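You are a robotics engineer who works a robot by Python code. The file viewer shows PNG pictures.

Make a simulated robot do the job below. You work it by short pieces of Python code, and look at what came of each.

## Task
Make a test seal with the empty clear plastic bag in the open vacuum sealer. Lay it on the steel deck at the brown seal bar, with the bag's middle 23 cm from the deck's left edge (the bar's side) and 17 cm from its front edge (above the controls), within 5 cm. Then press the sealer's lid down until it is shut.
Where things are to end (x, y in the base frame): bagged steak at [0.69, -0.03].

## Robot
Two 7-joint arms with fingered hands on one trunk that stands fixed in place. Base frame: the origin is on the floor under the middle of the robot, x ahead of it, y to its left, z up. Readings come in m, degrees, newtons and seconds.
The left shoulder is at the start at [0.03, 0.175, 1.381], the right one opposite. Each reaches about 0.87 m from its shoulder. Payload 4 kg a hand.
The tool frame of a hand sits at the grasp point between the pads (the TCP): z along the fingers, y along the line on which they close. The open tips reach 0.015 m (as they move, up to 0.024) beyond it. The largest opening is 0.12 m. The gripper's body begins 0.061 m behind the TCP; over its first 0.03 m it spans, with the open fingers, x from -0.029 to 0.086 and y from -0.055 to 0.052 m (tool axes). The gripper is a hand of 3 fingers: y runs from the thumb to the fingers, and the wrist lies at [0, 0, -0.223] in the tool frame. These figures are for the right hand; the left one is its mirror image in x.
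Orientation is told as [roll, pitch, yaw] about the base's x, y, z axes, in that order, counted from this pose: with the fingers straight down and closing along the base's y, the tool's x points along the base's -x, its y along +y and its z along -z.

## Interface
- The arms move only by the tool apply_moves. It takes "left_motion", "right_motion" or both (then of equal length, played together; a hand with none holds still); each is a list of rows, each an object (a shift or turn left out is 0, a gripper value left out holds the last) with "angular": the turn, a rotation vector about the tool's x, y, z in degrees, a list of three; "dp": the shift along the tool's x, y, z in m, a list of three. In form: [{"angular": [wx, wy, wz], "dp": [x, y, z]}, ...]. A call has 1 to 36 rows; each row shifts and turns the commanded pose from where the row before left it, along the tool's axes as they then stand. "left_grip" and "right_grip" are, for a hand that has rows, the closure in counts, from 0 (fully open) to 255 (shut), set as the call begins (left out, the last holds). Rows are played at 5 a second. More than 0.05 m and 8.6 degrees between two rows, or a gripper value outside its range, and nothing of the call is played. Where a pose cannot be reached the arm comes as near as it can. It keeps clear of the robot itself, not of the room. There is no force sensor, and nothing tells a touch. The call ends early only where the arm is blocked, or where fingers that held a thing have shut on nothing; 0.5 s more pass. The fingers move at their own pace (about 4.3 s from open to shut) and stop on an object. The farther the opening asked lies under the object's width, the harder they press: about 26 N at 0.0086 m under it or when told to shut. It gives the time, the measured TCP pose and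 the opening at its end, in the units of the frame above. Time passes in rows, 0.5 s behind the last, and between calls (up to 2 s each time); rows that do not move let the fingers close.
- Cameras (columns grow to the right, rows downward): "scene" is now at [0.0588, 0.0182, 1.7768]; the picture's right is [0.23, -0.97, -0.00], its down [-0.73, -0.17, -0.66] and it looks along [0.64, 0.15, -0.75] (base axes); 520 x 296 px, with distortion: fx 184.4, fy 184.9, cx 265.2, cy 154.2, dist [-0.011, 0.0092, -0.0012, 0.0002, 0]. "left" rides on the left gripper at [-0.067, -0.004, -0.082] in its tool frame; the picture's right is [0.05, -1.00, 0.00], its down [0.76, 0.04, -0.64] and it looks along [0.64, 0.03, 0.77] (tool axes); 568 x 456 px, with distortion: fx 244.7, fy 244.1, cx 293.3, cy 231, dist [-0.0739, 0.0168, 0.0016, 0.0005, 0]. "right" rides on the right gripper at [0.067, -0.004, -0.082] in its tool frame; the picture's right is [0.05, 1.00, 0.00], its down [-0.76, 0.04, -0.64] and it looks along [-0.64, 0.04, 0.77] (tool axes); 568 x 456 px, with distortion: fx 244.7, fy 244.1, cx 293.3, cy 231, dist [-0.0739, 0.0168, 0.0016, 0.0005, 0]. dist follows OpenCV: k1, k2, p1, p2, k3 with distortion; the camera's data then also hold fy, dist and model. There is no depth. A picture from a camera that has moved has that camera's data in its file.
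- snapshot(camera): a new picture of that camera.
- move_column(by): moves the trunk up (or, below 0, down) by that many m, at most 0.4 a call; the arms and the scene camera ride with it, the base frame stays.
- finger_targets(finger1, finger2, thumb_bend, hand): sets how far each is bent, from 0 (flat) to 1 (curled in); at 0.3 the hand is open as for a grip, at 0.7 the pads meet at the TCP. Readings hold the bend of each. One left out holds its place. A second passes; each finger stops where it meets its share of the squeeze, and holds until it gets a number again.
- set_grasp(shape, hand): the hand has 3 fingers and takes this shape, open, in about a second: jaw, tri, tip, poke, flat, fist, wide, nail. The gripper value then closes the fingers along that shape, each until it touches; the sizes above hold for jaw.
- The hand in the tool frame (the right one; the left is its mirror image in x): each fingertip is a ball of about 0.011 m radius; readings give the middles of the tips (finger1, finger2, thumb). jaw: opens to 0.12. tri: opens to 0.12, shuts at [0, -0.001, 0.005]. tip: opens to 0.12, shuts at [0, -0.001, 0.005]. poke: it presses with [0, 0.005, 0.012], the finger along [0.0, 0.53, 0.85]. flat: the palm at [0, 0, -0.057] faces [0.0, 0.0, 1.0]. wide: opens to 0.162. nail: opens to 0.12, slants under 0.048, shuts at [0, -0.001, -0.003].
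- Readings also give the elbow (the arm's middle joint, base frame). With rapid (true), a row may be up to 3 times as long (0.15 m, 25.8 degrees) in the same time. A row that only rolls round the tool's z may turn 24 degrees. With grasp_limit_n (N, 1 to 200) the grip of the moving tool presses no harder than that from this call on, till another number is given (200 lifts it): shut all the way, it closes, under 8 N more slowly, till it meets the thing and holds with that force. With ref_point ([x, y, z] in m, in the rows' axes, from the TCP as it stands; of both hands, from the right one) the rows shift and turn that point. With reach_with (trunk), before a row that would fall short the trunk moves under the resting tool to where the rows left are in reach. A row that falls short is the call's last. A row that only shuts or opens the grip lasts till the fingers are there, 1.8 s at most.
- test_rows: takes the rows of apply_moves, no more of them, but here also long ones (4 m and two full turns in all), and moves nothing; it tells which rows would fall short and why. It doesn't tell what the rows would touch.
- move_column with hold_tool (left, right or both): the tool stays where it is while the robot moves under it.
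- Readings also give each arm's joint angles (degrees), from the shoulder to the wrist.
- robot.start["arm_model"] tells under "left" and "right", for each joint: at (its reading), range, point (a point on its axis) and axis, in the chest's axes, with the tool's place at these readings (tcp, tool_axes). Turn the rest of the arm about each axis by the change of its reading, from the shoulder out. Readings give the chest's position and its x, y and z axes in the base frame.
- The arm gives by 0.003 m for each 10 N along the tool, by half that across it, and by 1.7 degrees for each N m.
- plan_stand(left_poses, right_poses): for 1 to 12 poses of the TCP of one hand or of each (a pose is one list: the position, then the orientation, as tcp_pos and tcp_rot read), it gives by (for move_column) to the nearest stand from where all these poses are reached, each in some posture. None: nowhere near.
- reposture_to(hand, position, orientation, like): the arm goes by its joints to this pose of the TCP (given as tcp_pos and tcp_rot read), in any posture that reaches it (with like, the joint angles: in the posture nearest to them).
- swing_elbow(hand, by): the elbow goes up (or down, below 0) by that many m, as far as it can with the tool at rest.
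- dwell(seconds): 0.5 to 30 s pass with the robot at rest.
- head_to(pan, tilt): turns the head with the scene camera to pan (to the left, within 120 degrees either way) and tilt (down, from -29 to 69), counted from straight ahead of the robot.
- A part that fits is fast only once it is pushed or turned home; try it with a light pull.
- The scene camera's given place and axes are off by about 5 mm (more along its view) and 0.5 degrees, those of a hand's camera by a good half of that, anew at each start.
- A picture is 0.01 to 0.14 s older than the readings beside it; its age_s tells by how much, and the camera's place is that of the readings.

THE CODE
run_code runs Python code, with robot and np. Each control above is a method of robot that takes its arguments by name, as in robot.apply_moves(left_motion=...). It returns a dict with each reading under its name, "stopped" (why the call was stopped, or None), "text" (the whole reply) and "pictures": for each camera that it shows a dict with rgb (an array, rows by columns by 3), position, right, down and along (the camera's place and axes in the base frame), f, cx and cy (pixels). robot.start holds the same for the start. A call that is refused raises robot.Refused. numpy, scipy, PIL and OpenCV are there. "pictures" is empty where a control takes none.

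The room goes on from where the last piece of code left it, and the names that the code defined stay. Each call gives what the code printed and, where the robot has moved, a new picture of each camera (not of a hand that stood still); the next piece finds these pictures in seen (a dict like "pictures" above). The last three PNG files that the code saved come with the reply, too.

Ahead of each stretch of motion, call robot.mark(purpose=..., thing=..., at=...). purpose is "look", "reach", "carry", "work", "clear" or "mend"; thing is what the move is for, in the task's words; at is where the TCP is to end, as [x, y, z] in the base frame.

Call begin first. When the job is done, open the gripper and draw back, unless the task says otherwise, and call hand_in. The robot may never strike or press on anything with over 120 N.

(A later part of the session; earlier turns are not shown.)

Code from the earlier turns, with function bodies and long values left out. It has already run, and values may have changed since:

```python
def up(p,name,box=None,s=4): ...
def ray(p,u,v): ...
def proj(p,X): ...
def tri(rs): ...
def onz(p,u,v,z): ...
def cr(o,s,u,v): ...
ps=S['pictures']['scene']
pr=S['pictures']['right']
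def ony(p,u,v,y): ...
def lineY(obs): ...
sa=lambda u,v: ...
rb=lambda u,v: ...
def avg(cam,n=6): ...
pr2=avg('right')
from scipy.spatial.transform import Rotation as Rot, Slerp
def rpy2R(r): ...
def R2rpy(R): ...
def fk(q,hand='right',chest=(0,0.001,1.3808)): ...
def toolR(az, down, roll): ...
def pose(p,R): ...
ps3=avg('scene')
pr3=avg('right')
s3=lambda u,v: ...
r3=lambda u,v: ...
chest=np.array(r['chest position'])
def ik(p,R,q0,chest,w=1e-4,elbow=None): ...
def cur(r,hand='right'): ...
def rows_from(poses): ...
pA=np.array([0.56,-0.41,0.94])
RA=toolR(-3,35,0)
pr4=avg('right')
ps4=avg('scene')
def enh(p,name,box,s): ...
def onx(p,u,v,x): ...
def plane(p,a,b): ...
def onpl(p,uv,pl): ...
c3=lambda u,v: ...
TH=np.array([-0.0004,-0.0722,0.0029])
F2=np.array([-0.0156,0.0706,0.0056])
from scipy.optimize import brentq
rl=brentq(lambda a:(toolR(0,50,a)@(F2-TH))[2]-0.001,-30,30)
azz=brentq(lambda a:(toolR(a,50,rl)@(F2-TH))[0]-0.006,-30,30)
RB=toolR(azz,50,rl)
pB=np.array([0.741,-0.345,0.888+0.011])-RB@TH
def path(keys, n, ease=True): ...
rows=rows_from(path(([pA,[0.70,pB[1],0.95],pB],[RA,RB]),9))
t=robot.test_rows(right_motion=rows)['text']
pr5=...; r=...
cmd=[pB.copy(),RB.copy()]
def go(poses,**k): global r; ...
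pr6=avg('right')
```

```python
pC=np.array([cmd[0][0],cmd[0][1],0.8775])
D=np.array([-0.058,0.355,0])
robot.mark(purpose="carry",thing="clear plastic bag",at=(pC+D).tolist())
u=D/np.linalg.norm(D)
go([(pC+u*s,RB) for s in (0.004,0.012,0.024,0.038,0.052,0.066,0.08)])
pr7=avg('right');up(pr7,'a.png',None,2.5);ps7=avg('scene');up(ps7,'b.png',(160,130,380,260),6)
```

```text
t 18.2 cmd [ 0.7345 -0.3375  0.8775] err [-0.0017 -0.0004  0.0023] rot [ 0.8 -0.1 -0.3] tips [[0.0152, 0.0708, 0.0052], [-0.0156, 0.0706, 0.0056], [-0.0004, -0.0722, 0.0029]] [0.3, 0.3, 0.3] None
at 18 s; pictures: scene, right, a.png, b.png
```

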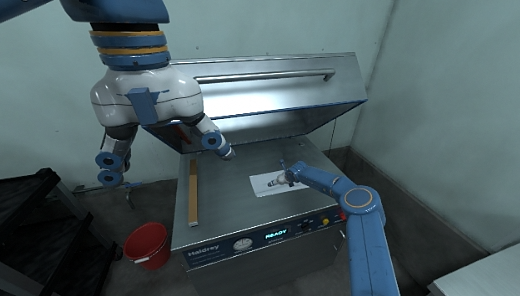

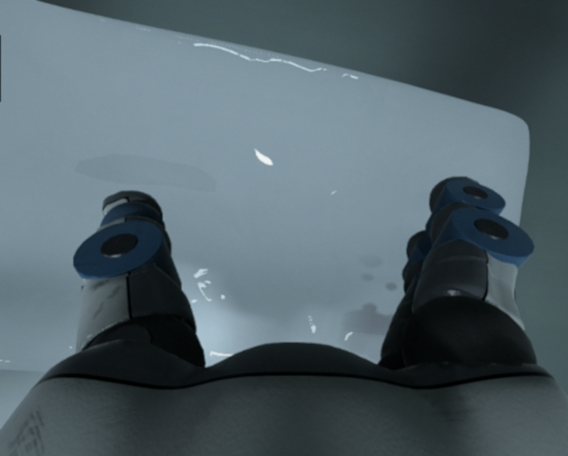

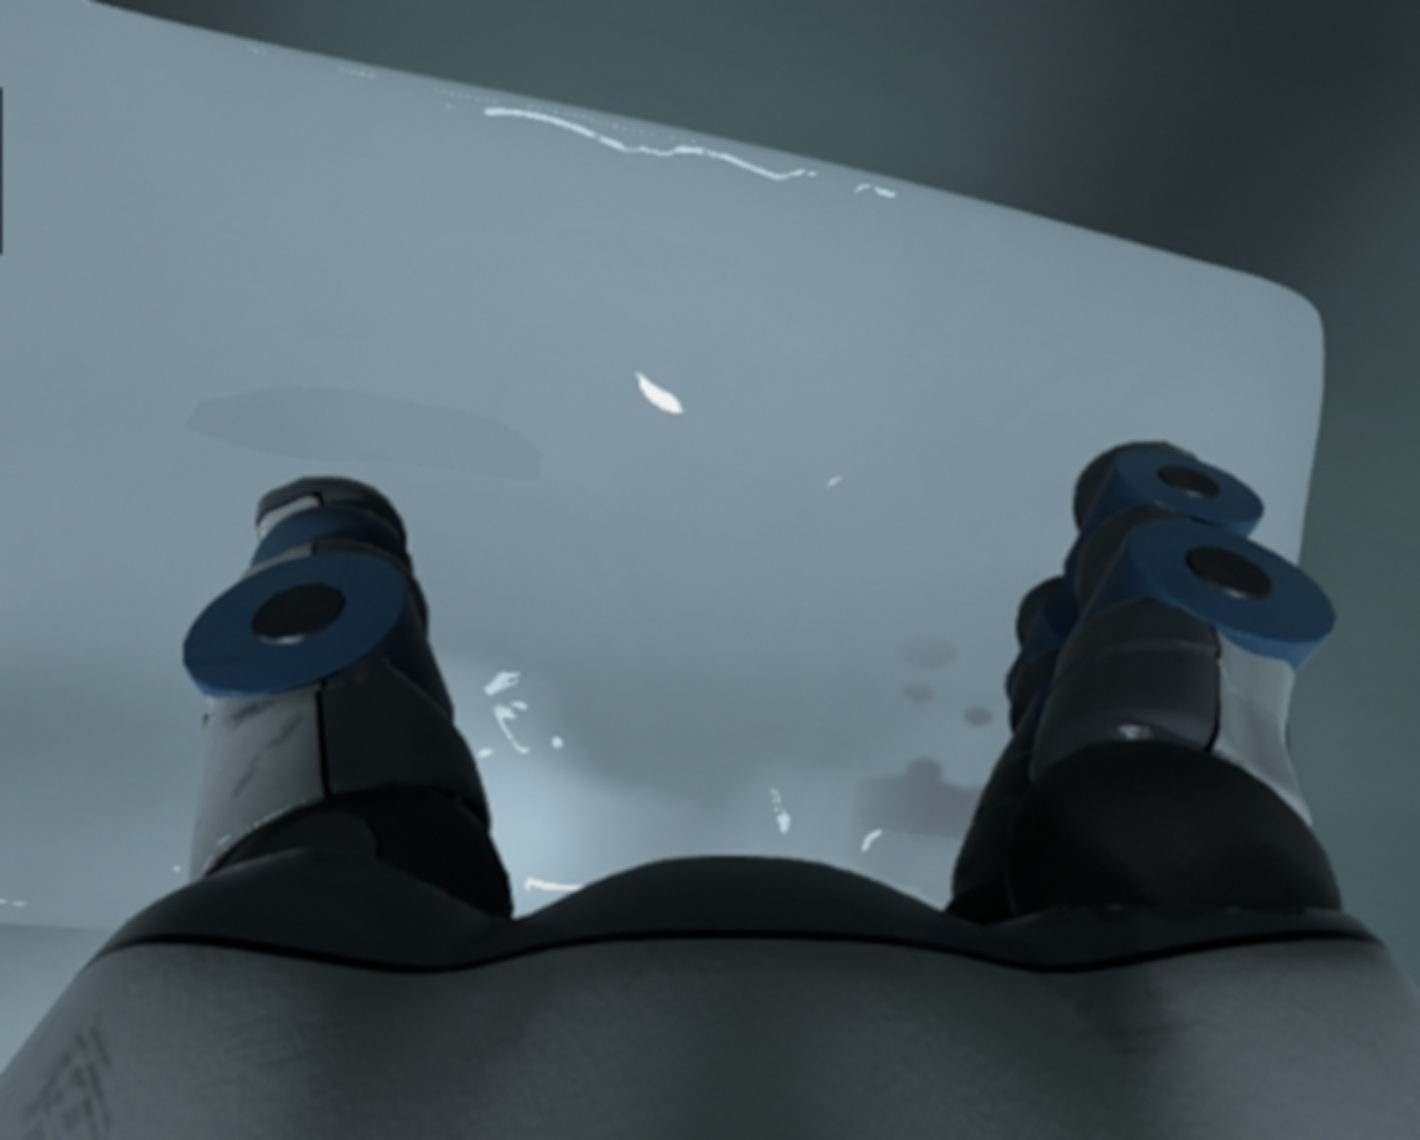

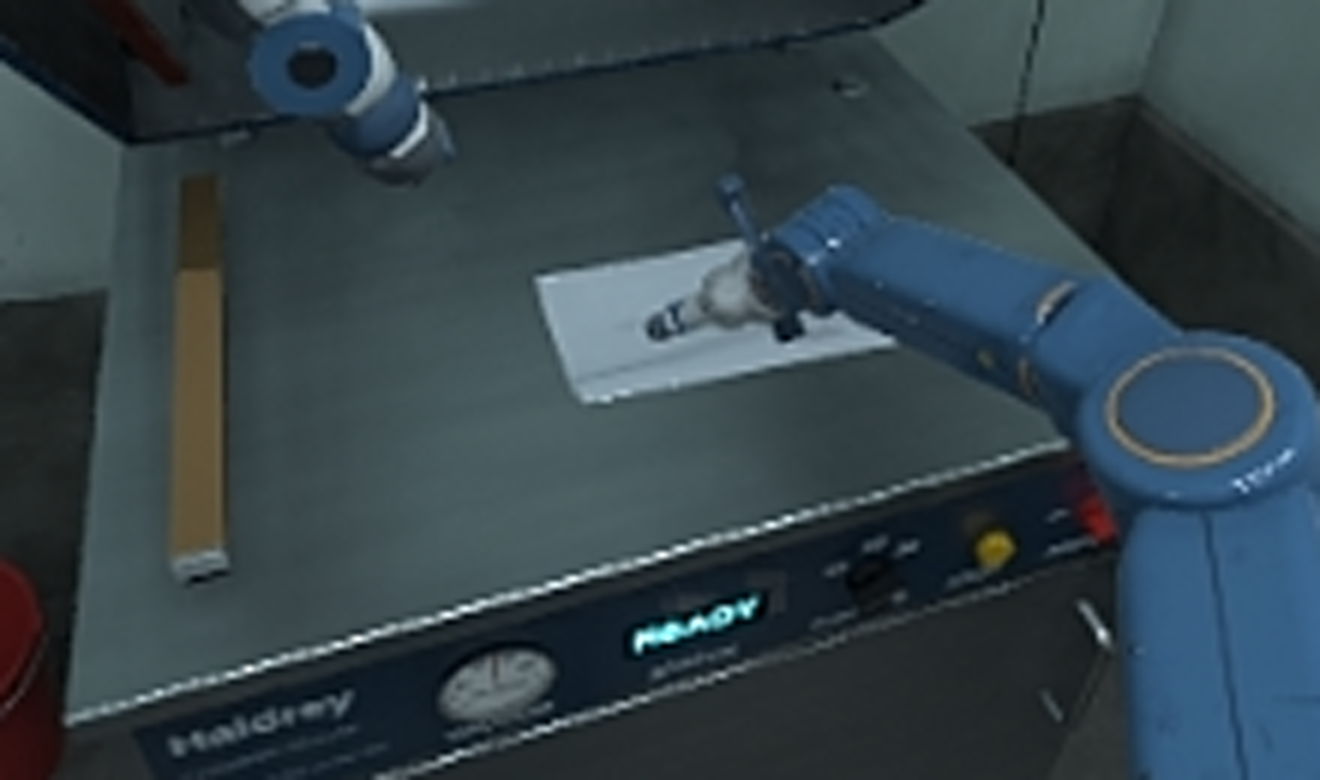

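```python
pD=pC+[-0.056,0.335,0]
ps_=path(([cmd[0],pD],[RB,RB]),14)[1:]
print(robot.test_rows(right_motion=rows_from([tuple(cmd)]+ps_))['text'])
go(ps_)
print(r['right_joint angles'],r['right_elbow'])
pr8=avg('right');up(pr8,'a.png',None,2.5);ps8=avg('scene');up(ps8,'b.png',(160,160,300,260),10)
```

```text
every row is in reach
right fingertips at the last pose, as now bent (base frame): [[0.714, -0.149, 0.889], [0.692, -0.153, 0.87], [0.686, -0.01, 0.869]]
t 21.5 cmd [ 0.6914 -0.0814  0.8775] err [ 0.002  -0.0009  0.0052] rot [ 1.  -0.2 -0.4] tips [[0.0152, 0.0708, 0.0052], [-0.0156, 0.0706, 0.0056], [-0.0001, -0.0618, 0.0064]] [0.3, 0.3, 0.32] None
[17.8, 70.6, 39.7, 81.2, 63.6, -43.2, -18.9] [0.3454, -0.2773, 1.1839]
at 22 s; pictures: scene, right, a.png, b.png
```

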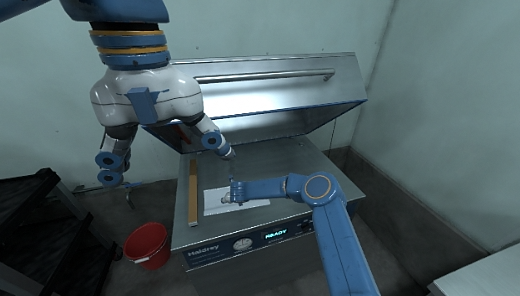

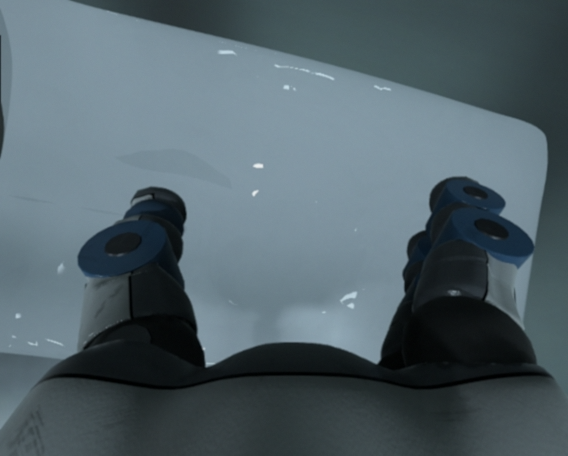

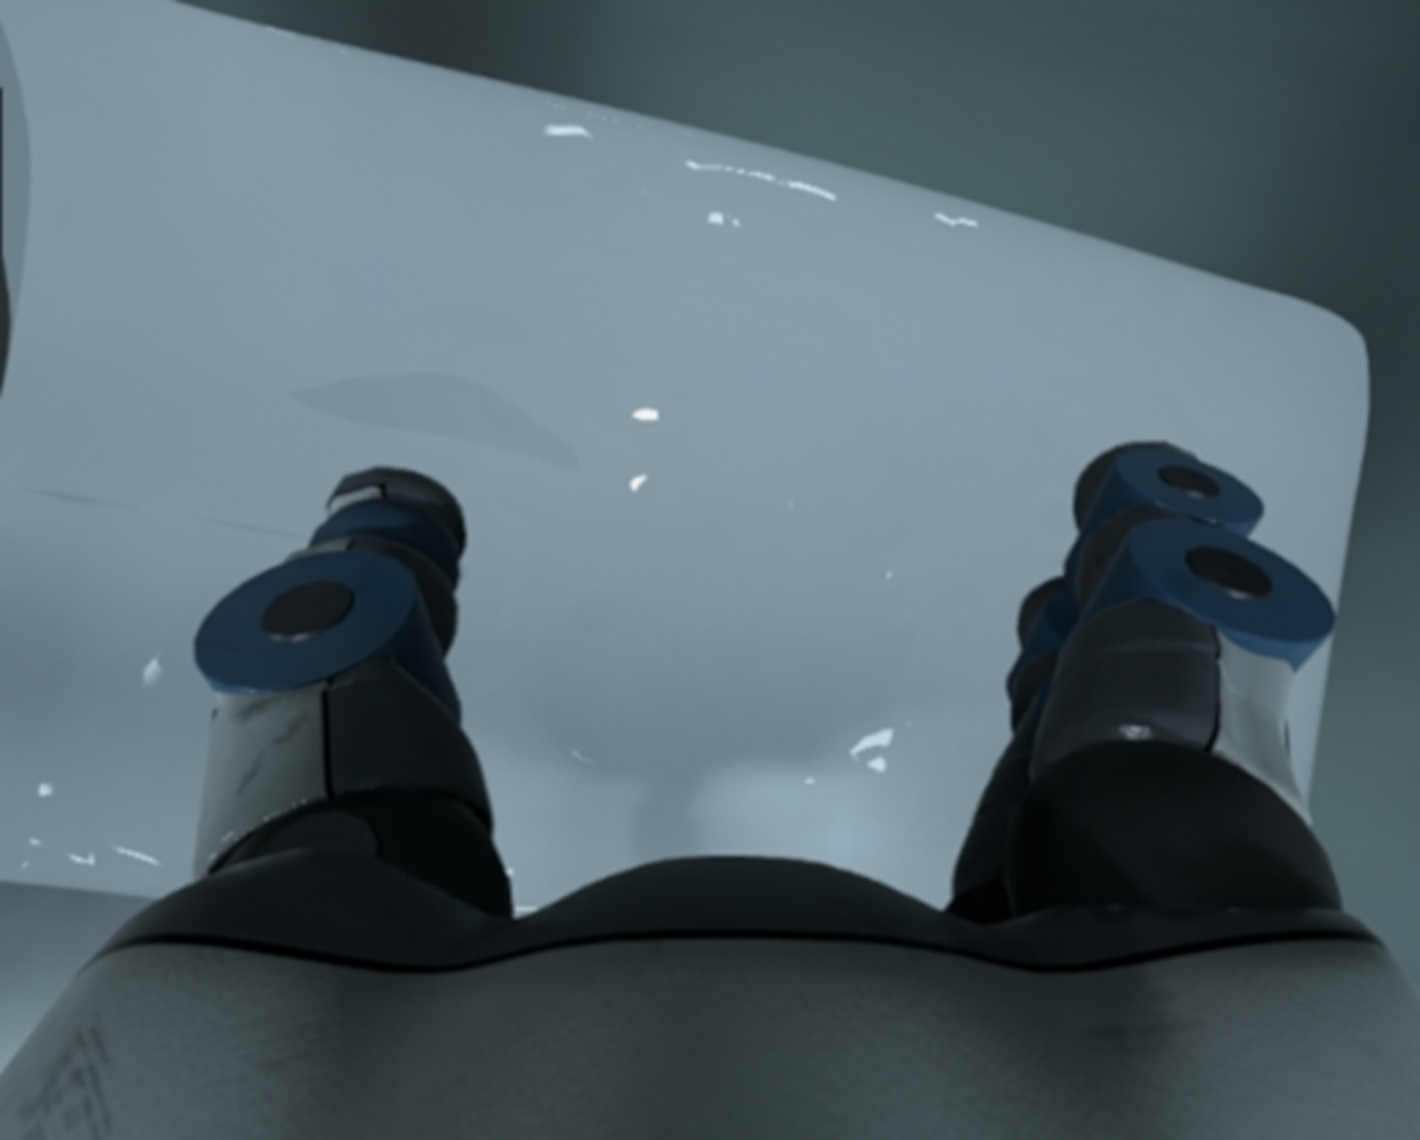

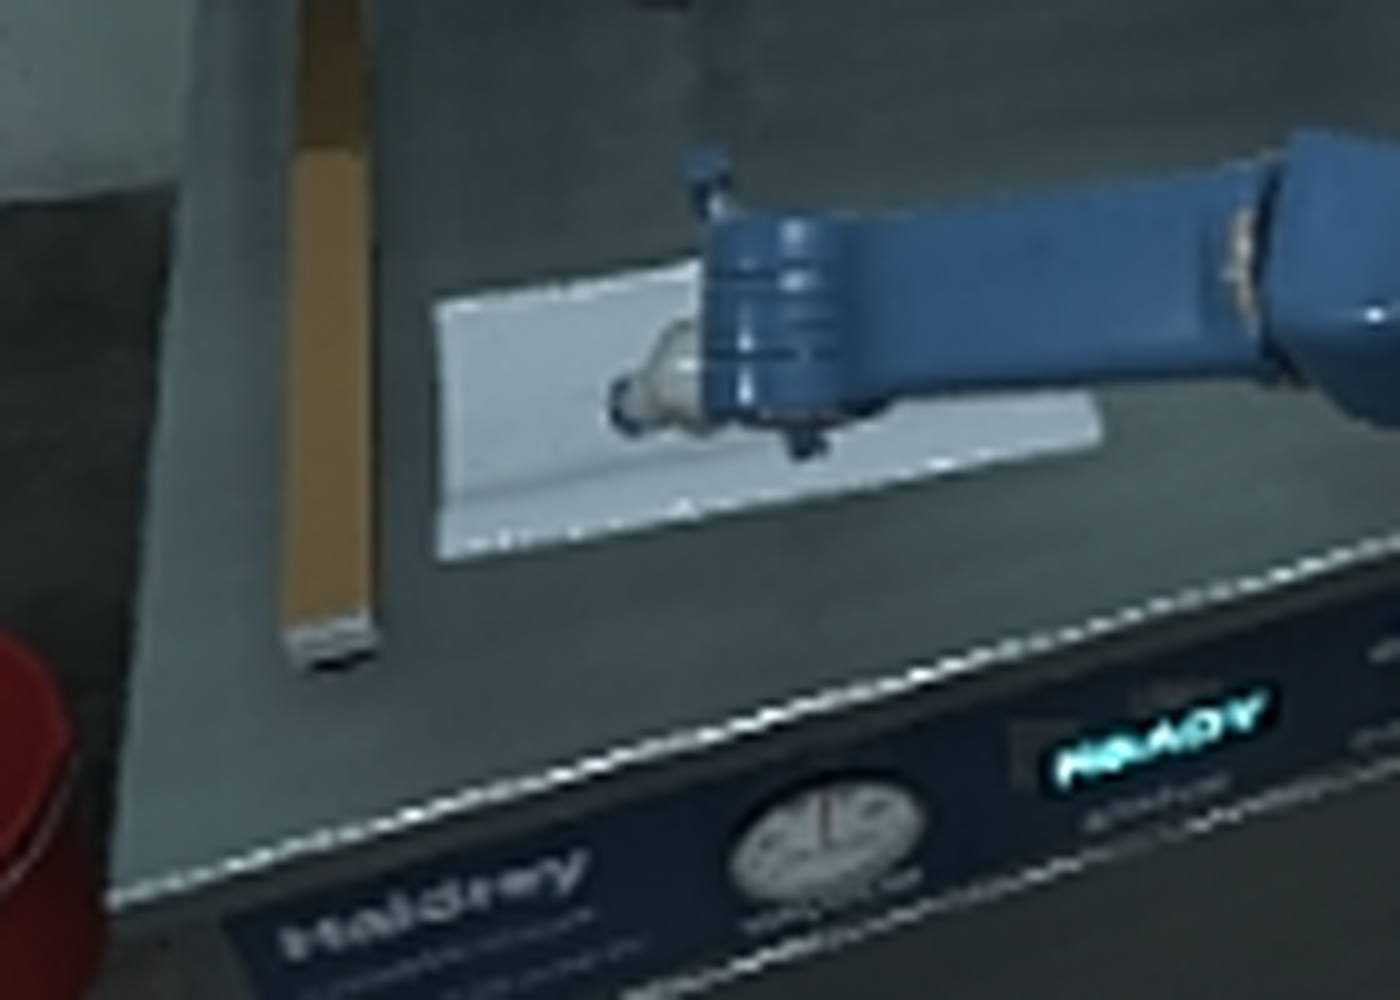

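```python
s8=lambda u,v:cr((160,160),10,u,v)
print('FL',onz(ps8,*s8(438,561),0.876),'BL',onz(ps8,*s8(435,303),0.876),'FR',onz(ps8,*s8(1104,440),0.865))
print('deckFL',onz(ps8,*s8(108,905),0.86),'bar foot',onz(ps8,*s8(385,655),0.86),'bar top',onz(ps8,*s8(368,612),0.88),onz(ps8,*s8(282,625),0.88),onz(ps8,*s8(366,300),0.88))
print('mouth hand',onz(pr8,*r3(10,330),0.865),'right',onz(pr8,*r3(1345,560),0.865),onz(pr8,*r3(1310,800),0.865),'back',onz(pr8,*r3(180,3),0.875),onz(pr8,*r3(1250,287),0.868),'front',onz(pr8,*r3(100,890),0.875))
```

```text
FL [0.6212 0.0725 0.876 ] BL [0.7787 0.0668 0.876 ] FR [ 0.6041 -0.2253  0.865 ]
deckFL [0.5148 0.1997 0.86  ] bar foot [0.5929 0.0984 0.86  ] bar top [0.6008 0.101  0.88  ] [0.6052 0.1351 0.88  ] [0.7871 0.0988 0.88  ]
mouth hand [0.7183 0.0615 0.865 ] right [ 0.7172 -0.2304  0.865 ] [ 0.6586 -0.2296  0.865 ] back [0.7802 0.0327 0.875 ] [ 0.7752 -0.1923  0.868 ] front [0.6194 0.0216 0.875 ]
at 22 s; pictures: none, as the robot has not moved
```

```python
pE=pD+[-0.003,0.032,0.0015]
robot.mark(purpose="carry",thing="clear plastic bag",at=pE.tolist())
go(path(([cmd[0],pE],[RB,RB]),4)[1:])
pr9=avg('right');up(pr9,'a.png',None,2.5);ps9=avg('scene');up(ps9,'b.png',(160,160,300,260),10)
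```

```text
t 22.9 cmd [ 0.6884 -0.0494  0.879 ] err [-0.0005 -0.0002  0.0036] rot [ 0.9 -0.2 -0.2] tips [[0.0152, 0.0708, 0.0052], [-0.0156, 0.0706, 0.0056], [0.0003, -0.0619, 0.0068]] [0.3, 0.3, 0.32] None
at 23 s; pictures: scene, right, a.png, b.png
```

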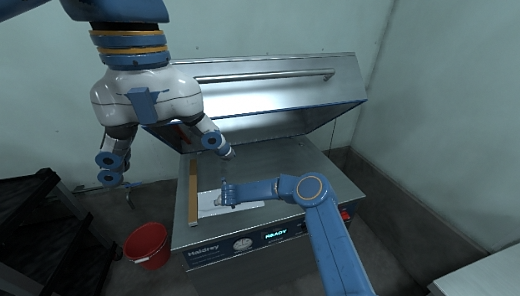

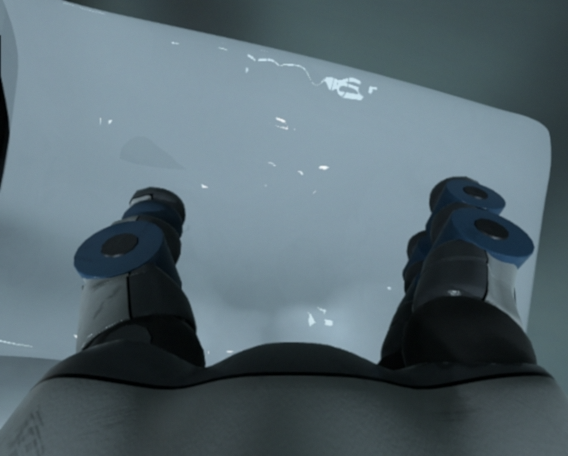

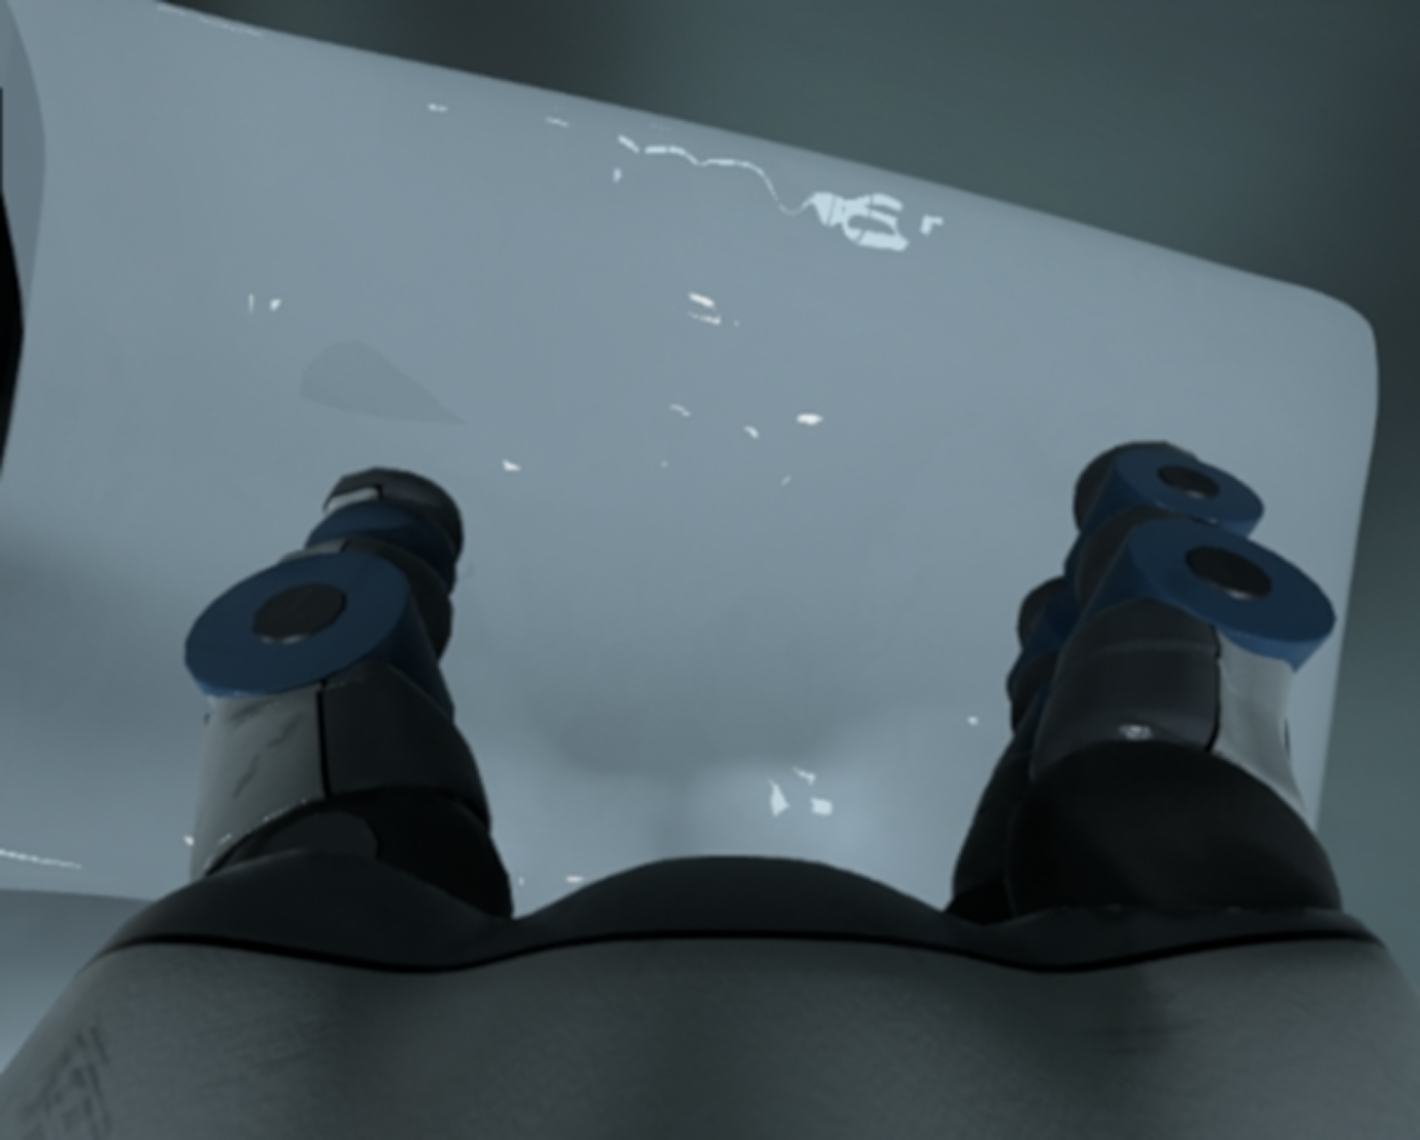

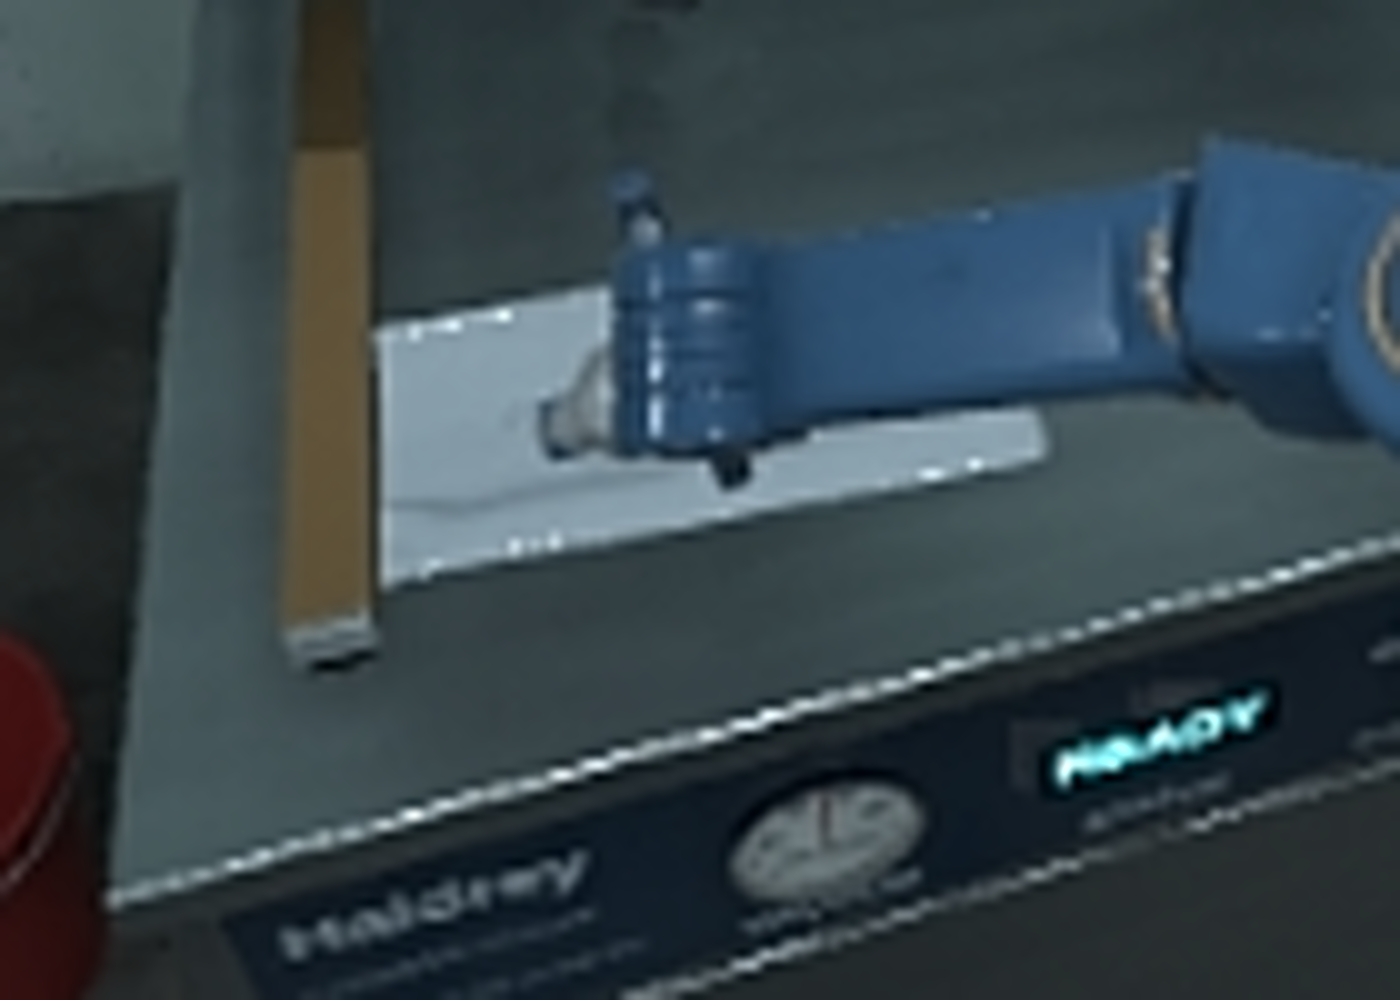

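```python
s4=lambda u,v:cr((130,40),5,u,v)
print('handle R end',onx(ps4,*s4(1022,155),0.714),'L',onx(ps4,*s4(325,198),0.714))
print('back corners',ony(ps4,*s4(880,470),-0.675),ony(ps4,*s4(252,570),0.177),onz(ps4,*s4(880,470),0.865),onz(ps4,*s4(252,570),0.865))
RH=toolR(0,25,-90)
H0=np.array([0.714,-0.27,1.403])
pF=H0-0.09*RH[:,2]
p1=pE+[0,0,0.035]
way=[(pE+[0,0,0.005],RB),(pE+[0,0,0.016],RB),(p1,RB)]+path(([p1,p1+[0,0,0.10],[0.55,-0.24,1.08],[0.54,-0.27,1.44],pF],[RB,RH]),20,ease=True)[1:]
rows=rows_from([tuple(cmd)]+way)
print(max(np.linalg.norm(x['dp']) for x in rows),max(np.linalg.norm(x['angular']) for x in rows))
print(robot.test_rows(right_motion=rows)['text'])
q=np.array(r['right_joint angles'])
for p,R in way[::2]:
    q,e,P=ik(p,R,q,chest);print(p,q.round(0),round(e,4),P[3],P[5])
hinge=np.array([1.17,-0.27,0.87])
def arc(P0,a): return hinge+Rot.from_euler('y',-a,degrees=True).apply(P0-hinge)
tw=way[2::3]+[way[-1]]
for a in (0,8,16,24,32,41):
    R=toolR(0,25-a*0.4,-90);p=arc(H0,a)+0.012*R[:,2];tw.append((p,R))
    q,e,P=ik(p,R,q,chest);print(a,p,q.round(0),round(e,4),P[3],P[5])
print(robot.test_rows(right_motion=rows_from([tuple(cmd)]+tw))['text'])
```

```text
handle R end [ 0.714 -0.516  1.403] L [ 0.714  -0.004   1.4079]
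back corners [ 1.1082 -0.675   0.8966] [1.0719 0.177  0.9253] [ 1.1588 -0.7064  0.865 ] [1.1693 0.1969 0.865 ]
0.04909335802204132 5.298924140184132
every row is in reach
right fingertips at the last pose, as now bent (base frame): [[0.668, -0.254, 1.503], [0.668, -0.284, 1.503], [0.612, -0.269, 1.382]]
[ 0.6884 -0.0494  0.884 ] [ 14.  72.  39.  80.  64. -46. -17.] 0.0 [ 0.3508 -0.2528  1.1839] [ 0.5453 -0.0501  1.0545]
[ 0.6884 -0.0494  0.914 ] [ 14.  69.  41.  81.  67. -47. -20.] 0.0 [ 0.3465 -0.2559  1.2019] [ 0.5453 -0.0501  1.0845]
[ 0.6853 -0.0537  0.9391] [ 14.  66.  42.  84.  67. -49. -24.] 0.0 [ 0.3411 -0.2605  1.2184] [ 0.5382 -0.0502  1.1061]
[ 0.6728 -0.0712  0.9742] [ 16.  61.  44.  90.  66. -52. -29.] 0.0 [ 0.3272 -0.2795  1.2429] [ 0.52   -0.0626  1.1358]
[ 0.6502 -0.1035  1.0218] [ 20.  51.  45.  99.  67. -51. -35.] 0.0 [ 0.2961 -0.3043  1.2867] [ 0.4903 -0.0903  1.1761]
[ 0.6219 -0.146   1.0857] [ 25.  38.  48. 107.  71. -48. -45.] 0.0 [ 0.2423 -0.327   1.34  ] [ 0.4541 -0.1295  1.231 ]
[ 0.5959 -0.1898  1.1657] [ 33.  23.  52. 110.  82. -40. -63.] 0.0 [ 0.1707 -0.3314  1.3912] [ 0.4199 -0.172   1.3008]
[ 0.58   -0.2264  1.2542] [ 43.  11.  58. 106. 103. -33. -92.] 0.0 [ 0.1096 -0.3172  1.4233] [ 0.3963 -0.2097  1.3788]
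[ 0.5784 -0.2512  1.3371] [  53.    7.   67.   95.  123.  -34. -123.] 0.0 [ 0.0874 -0.308   1.4327] [ 0.3881 -0.2376  1.4517]
[ 0.5906 -0.2643  1.3993] [  51.   11.   71.   83.  125.  -42. -140.] 0.0 [ 0.1044 -0.3217  1.4225] [ 0.395  -0.2552  1.5051]
[ 0.6113 -0.2691  1.4326] [  42.   18.   70.   72.  121.  -48. -151.] 0.0 [ 0.1362 -0.3308  1.4074] [ 0.4119 -0.2649  1.5315]
[ 0.6324 -0.27    1.441 ] [  37.   23.   68.   66.  117.  -50. -158.] 0.0 [ 0.1618 -0.3321  1.3953] [ 0.4307 -0.27    1.5351]
0 [ 0.7249 -0.27    1.3979] [  20.   40.   60.   45.  108.  -51. -165.] 0.0 [ 0.2525 -0.3026  1.3456] [ 0.5231 -0.27    1.492 ]
8 [ 0.6554 -0.27    1.3299] [  41.   19.   55.   87.  105.  -25. -137.] 0.0 [ 0.1474 -0.3388  1.3981] [ 0.4487 -0.27    1.4125]
16 [ 0.5961 -0.27    1.2528] [  73.   30.   89.  113.   60.  -33. -101.] 0.0 [ 0.1118 -0.4121  1.3522] [ 0.3851 -0.27    1.3238]
24 [ 0.5482 -0.27    1.1683] [ 81.  46.  93. 131.  34. -46. -90.] 0.0 [ 0.1018 -0.4703  1.2702] [ 0.3336 -0.27    1.2273]
32 [ 0.5126 -0.27    1.0778] [ 84.  63.  83. 141.  10. -55. -88.] 0.0 [ 0.0938 -0.5007  1.1697] [ 0.295  -0.27    1.1248]
41 [ 0.488  -0.27    0.9713] [ 90.  82.  66. 140. -19. -54. -90.] 0.0 [ 0.0626 -0.4972  1.0487] [ 0.2679 -0.27    1.0046]
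every row is in reach
right fingertips at the last pose, as now bent (base frame): [[0.504, -0.255, 1.041], [0.504, -0.285, 1.041], [0.485, -0.27, 0.909]]
at 23 s; pictures: scene
```

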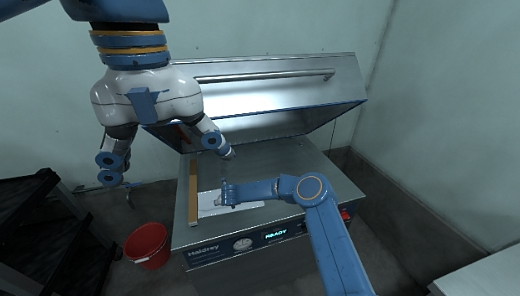

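```python
way=[(pE+[0,0,0.005],RB),(pE+[0,0,0.016],RB),(p1,RB)]+path(([p1,p1+[0,0,0.10],[0.52,-0.24,1.08],[0.52,-0.27,1.44],pF],[RB,RH]),22,ease=True)[1:]
robot.mark(purpose="clear",thing="clear plastic bag",at=way[7][0].tolist())
go(way[:8])
pr10=avg('right');up(pr10,'a.png',None,2.5)
```

```text
t 25.2 cmd [ 0.6633 -0.0786  0.9857] err [-0.0002  0.     -0.001 ] rot [-0.3  0.   0.2] tips [[0.0152, 0.0708, 0.0052], [-0.0156, 0.0706, 0.0056], [-0.0006, -0.0722, 0.0026]] [0.3, 0.3, 0.28] None
at 25 s; pictures: scene, right, a.png
```

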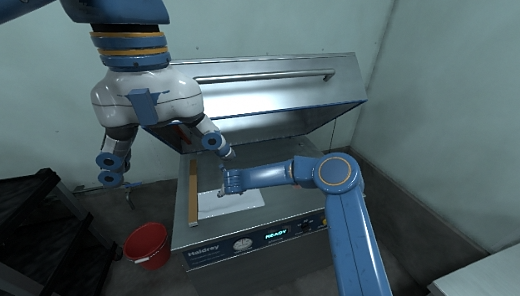

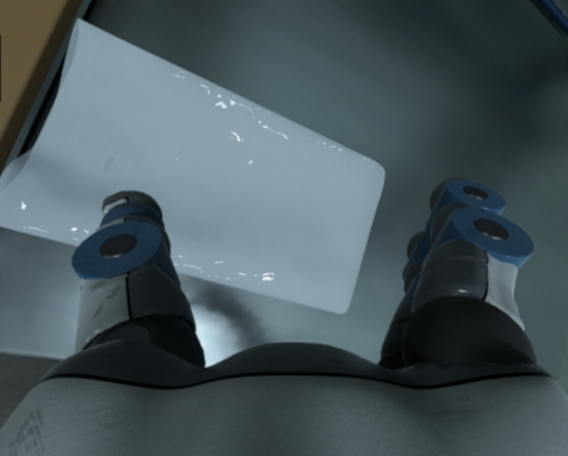

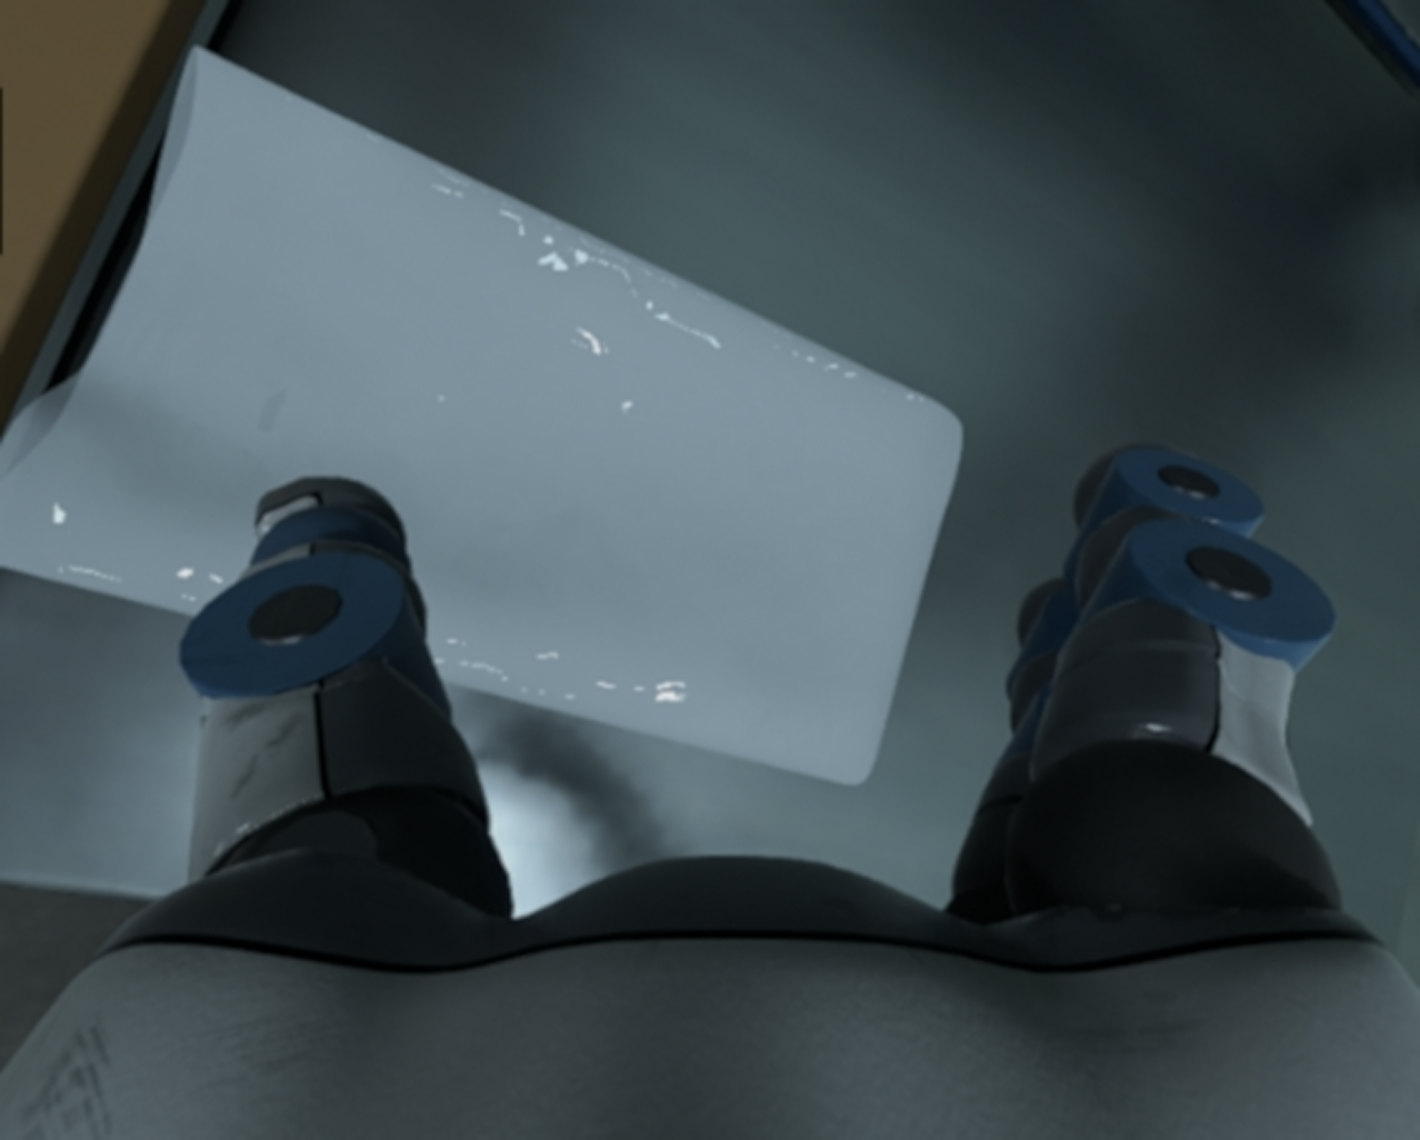

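```python
BL=onz(pr10,*r3(195,45),0.876);BR=onz(pr10,*r3(970,418),0.866);FR=onz(pr10,*r3(868,790),0.865);FLn=onz(pr10,*r3(0,568),0.878)
print(BL,BR,FR,FLn,'mid',(BL+FR)/2,'deck front',onz(pr10,*r3(80,892),0.86))
mid=(BL+FR)/2
if np.linalg.norm(mid[:2]-[0.69,-0.03])<0.03:
    robot.mark(purpose="reach",thing="sealer's lid",at=H0.tolist())
    go(way[8:],right_grip=85)
    print(r['right_joint angles'],r['right_elbow'],r['right_finger_gap'],r['chest position'])
    pr11=avg('right');up(pr11,'a.png',None,2.5);ps11=avg('scene');up(ps11,'b.png',(130,20,400,260),5)
```

```text
[0.7736 0.0946 0.876 ] [ 0.7795 -0.2036  0.866 ] [ 0.61   -0.2025  0.865 ] [0.6136 0.0839 0.878 ] mid [ 0.6918 -0.0539  0.8705] deck front [0.524 0.048 0.86 ]
t 29.1 cmd [ 0.6324 -0.27    1.441 ] err [ 0.0008  0.0003 -0.0001] rot [ 0.2 -0.   0. ] tips [[0.0147, 0.0494, 0.0051], [-0.0147, 0.0494, 0.0057], [-0.0003, -0.0524, 0.0039]] [0.43, 0.44, 0.43] None
[31.8, 19.0, 57.1, 65.9, 125.4, -46.2, -160.6] [0.153, -0.3183, 1.4057] 0.0802 [0.0004, 0.0007, 1.1311]
at 29 s; pictures: scene, right, a.png, b.png
```

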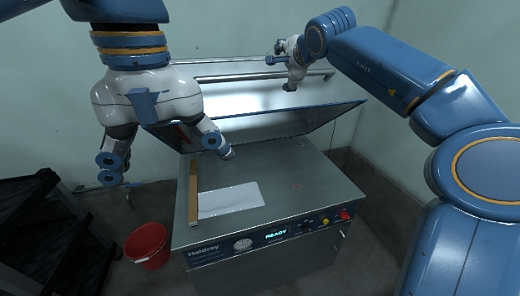

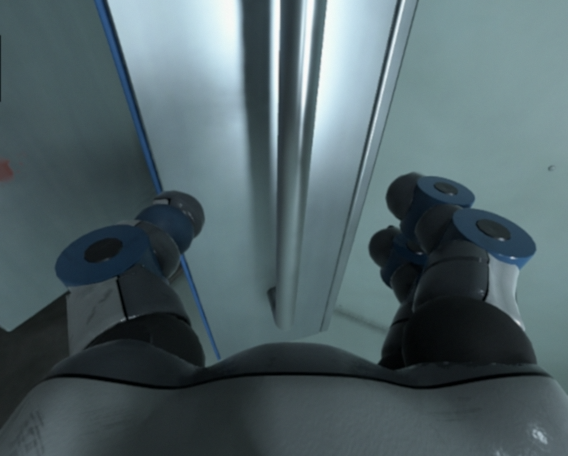

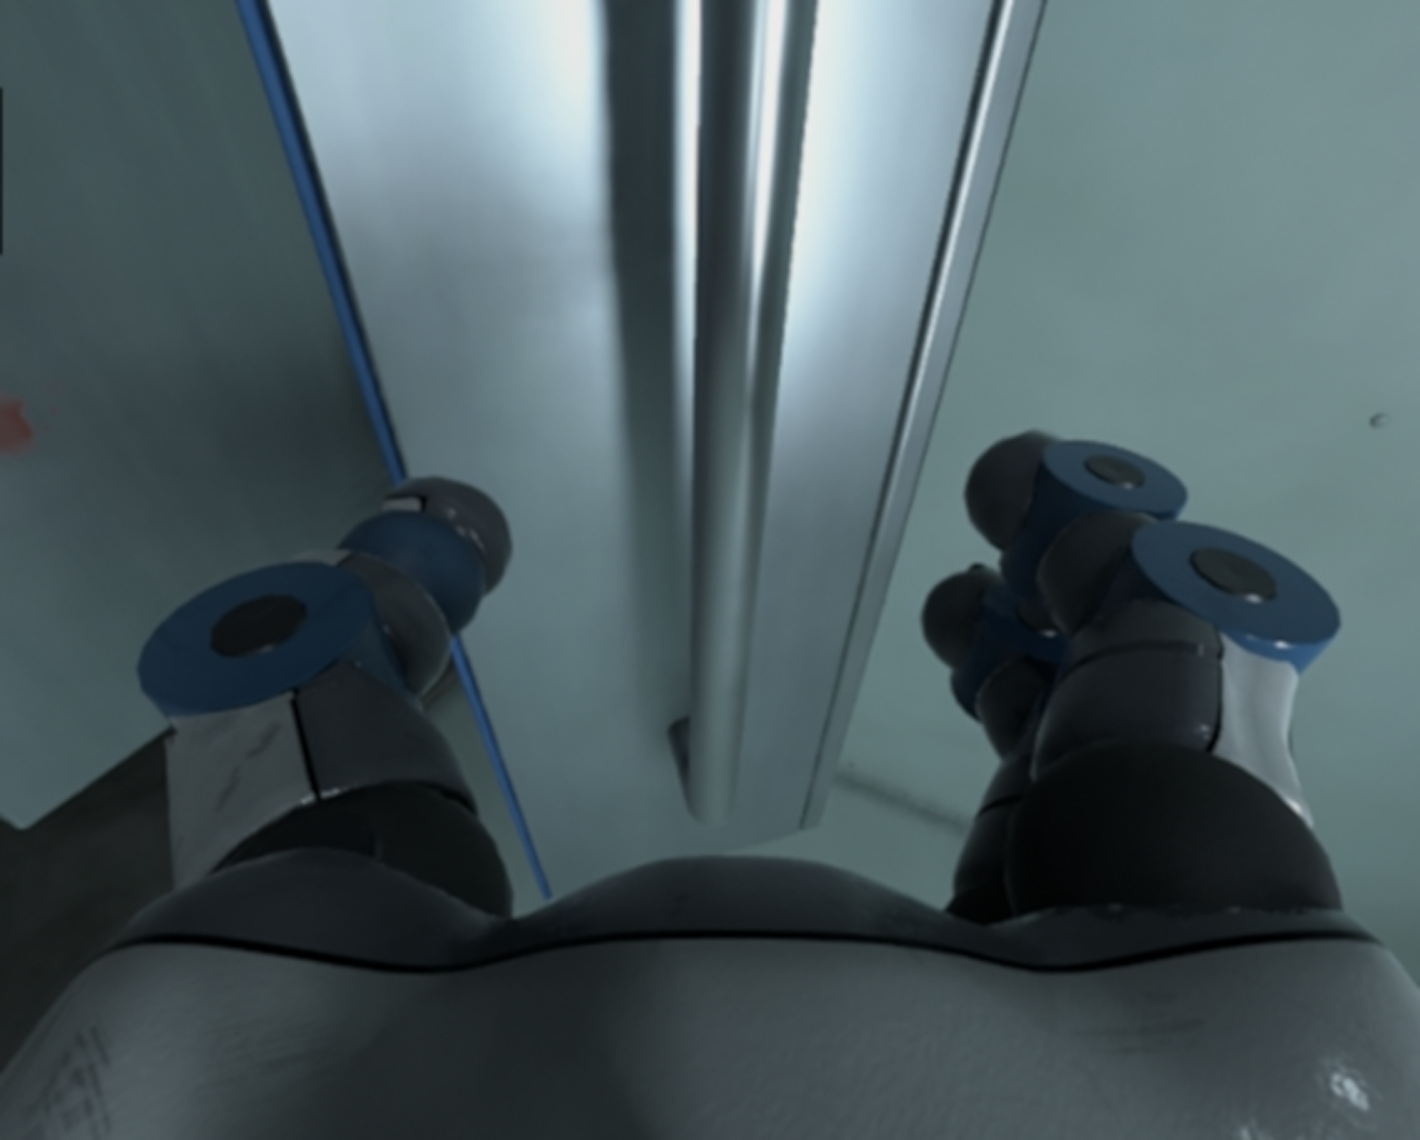

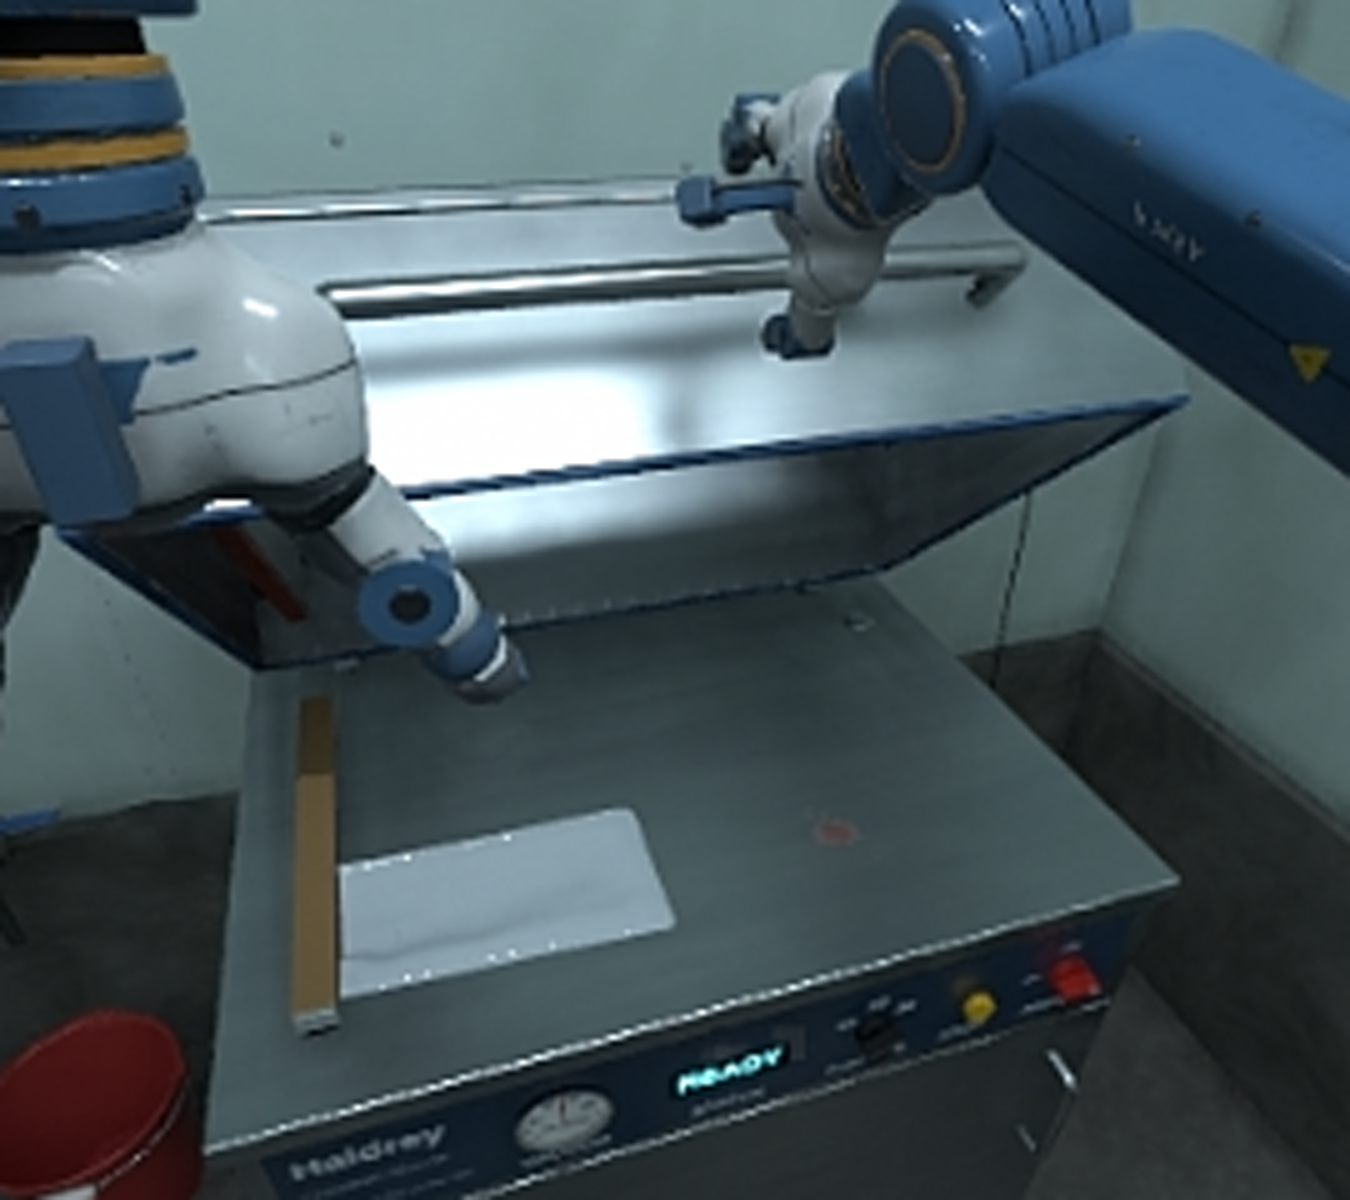

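```python
def ang(p,uv):
    o,d=ray(p,*uv);return np.degrees(np.arctan2(d[2],d[0]))
print([round(ang(pr11,r3(*uv)),2) for uv in [(700,100),(808,100),(695,300),(787,300),(692,600),(757,600)]],pr11['position'])
print('handle',lineY([(pr,rb(600,888)),(pr11,r3(741,300))]),lineY([(ps,sa(800,322)),(pr,rb(600,888)),(ps3,s3(790,228)),(pr11,r3(741,300))]))
print('low edge',lineY([(pr,rb(600,686)),(pr3,r3(560,864)),(pr11,r3(345,330))]))
print('gasket top',lineY([(pr,rb(600,699)),(pr3,r3(560,876)),(pr11,r3(364,330))]))
print('top line',lineY([(pr,rb(600,1045)),(pr11,r3(925,320))]))
print('lid corners',tri([ray(pr3,*r3(88,846)),ray(pr11,*r3(548,902))]))
print('post foot',onx(pr11,*r3(675,730),0.755),ony(pr11,*r3(680,735),-0.50),ony(ps4,*s4(978,197),-0.505),ony(ps4,*s4(1012,157),-0.505))
print('lid side',ony(pr10,*r3(1335,0),-0.675),ony(pr10,*r3(1419,92),-0.675))
print('back edge',lineY([(pr3,r3(700,748)),(ps3,s3(790,423))]))
up(pr2,'a.png',(240,225,360,345),10)
enh(pr3,'b.png',(180,270,410,330),6)
```

```text
[np.float64(-27.45), np.float64(-19.3), np.float64(-27.6), np.float64(-19.4), np.float64(-27.57), np.float64(-19.42)] [ 0.5568 -0.2021  1.4714]
handle [0.704  1.4074] [0.709  1.4047]
low edge [0.6767 1.2858]
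gasket top [0.6792 1.2927]
top line [0.8061 1.4401]
lid corners (array([ 0.6769, -0.678 ,  1.2903]), [np.float64(0.0008401181548624214), np.float64(0.0008401181548627001)])
post foot [ 0.755  -0.5166  1.3567] [ 0.7428 -0.5     1.3671] [ 0.7453 -0.505   1.3663] [ 0.711  -0.505   1.4028]
lid side [ 1.5748 -0.675   0.706 ] [ 1.3626 -0.675   0.7941]
back edge [1.1894 0.8458]
at 29 s; pictures: a.png, b.png
```

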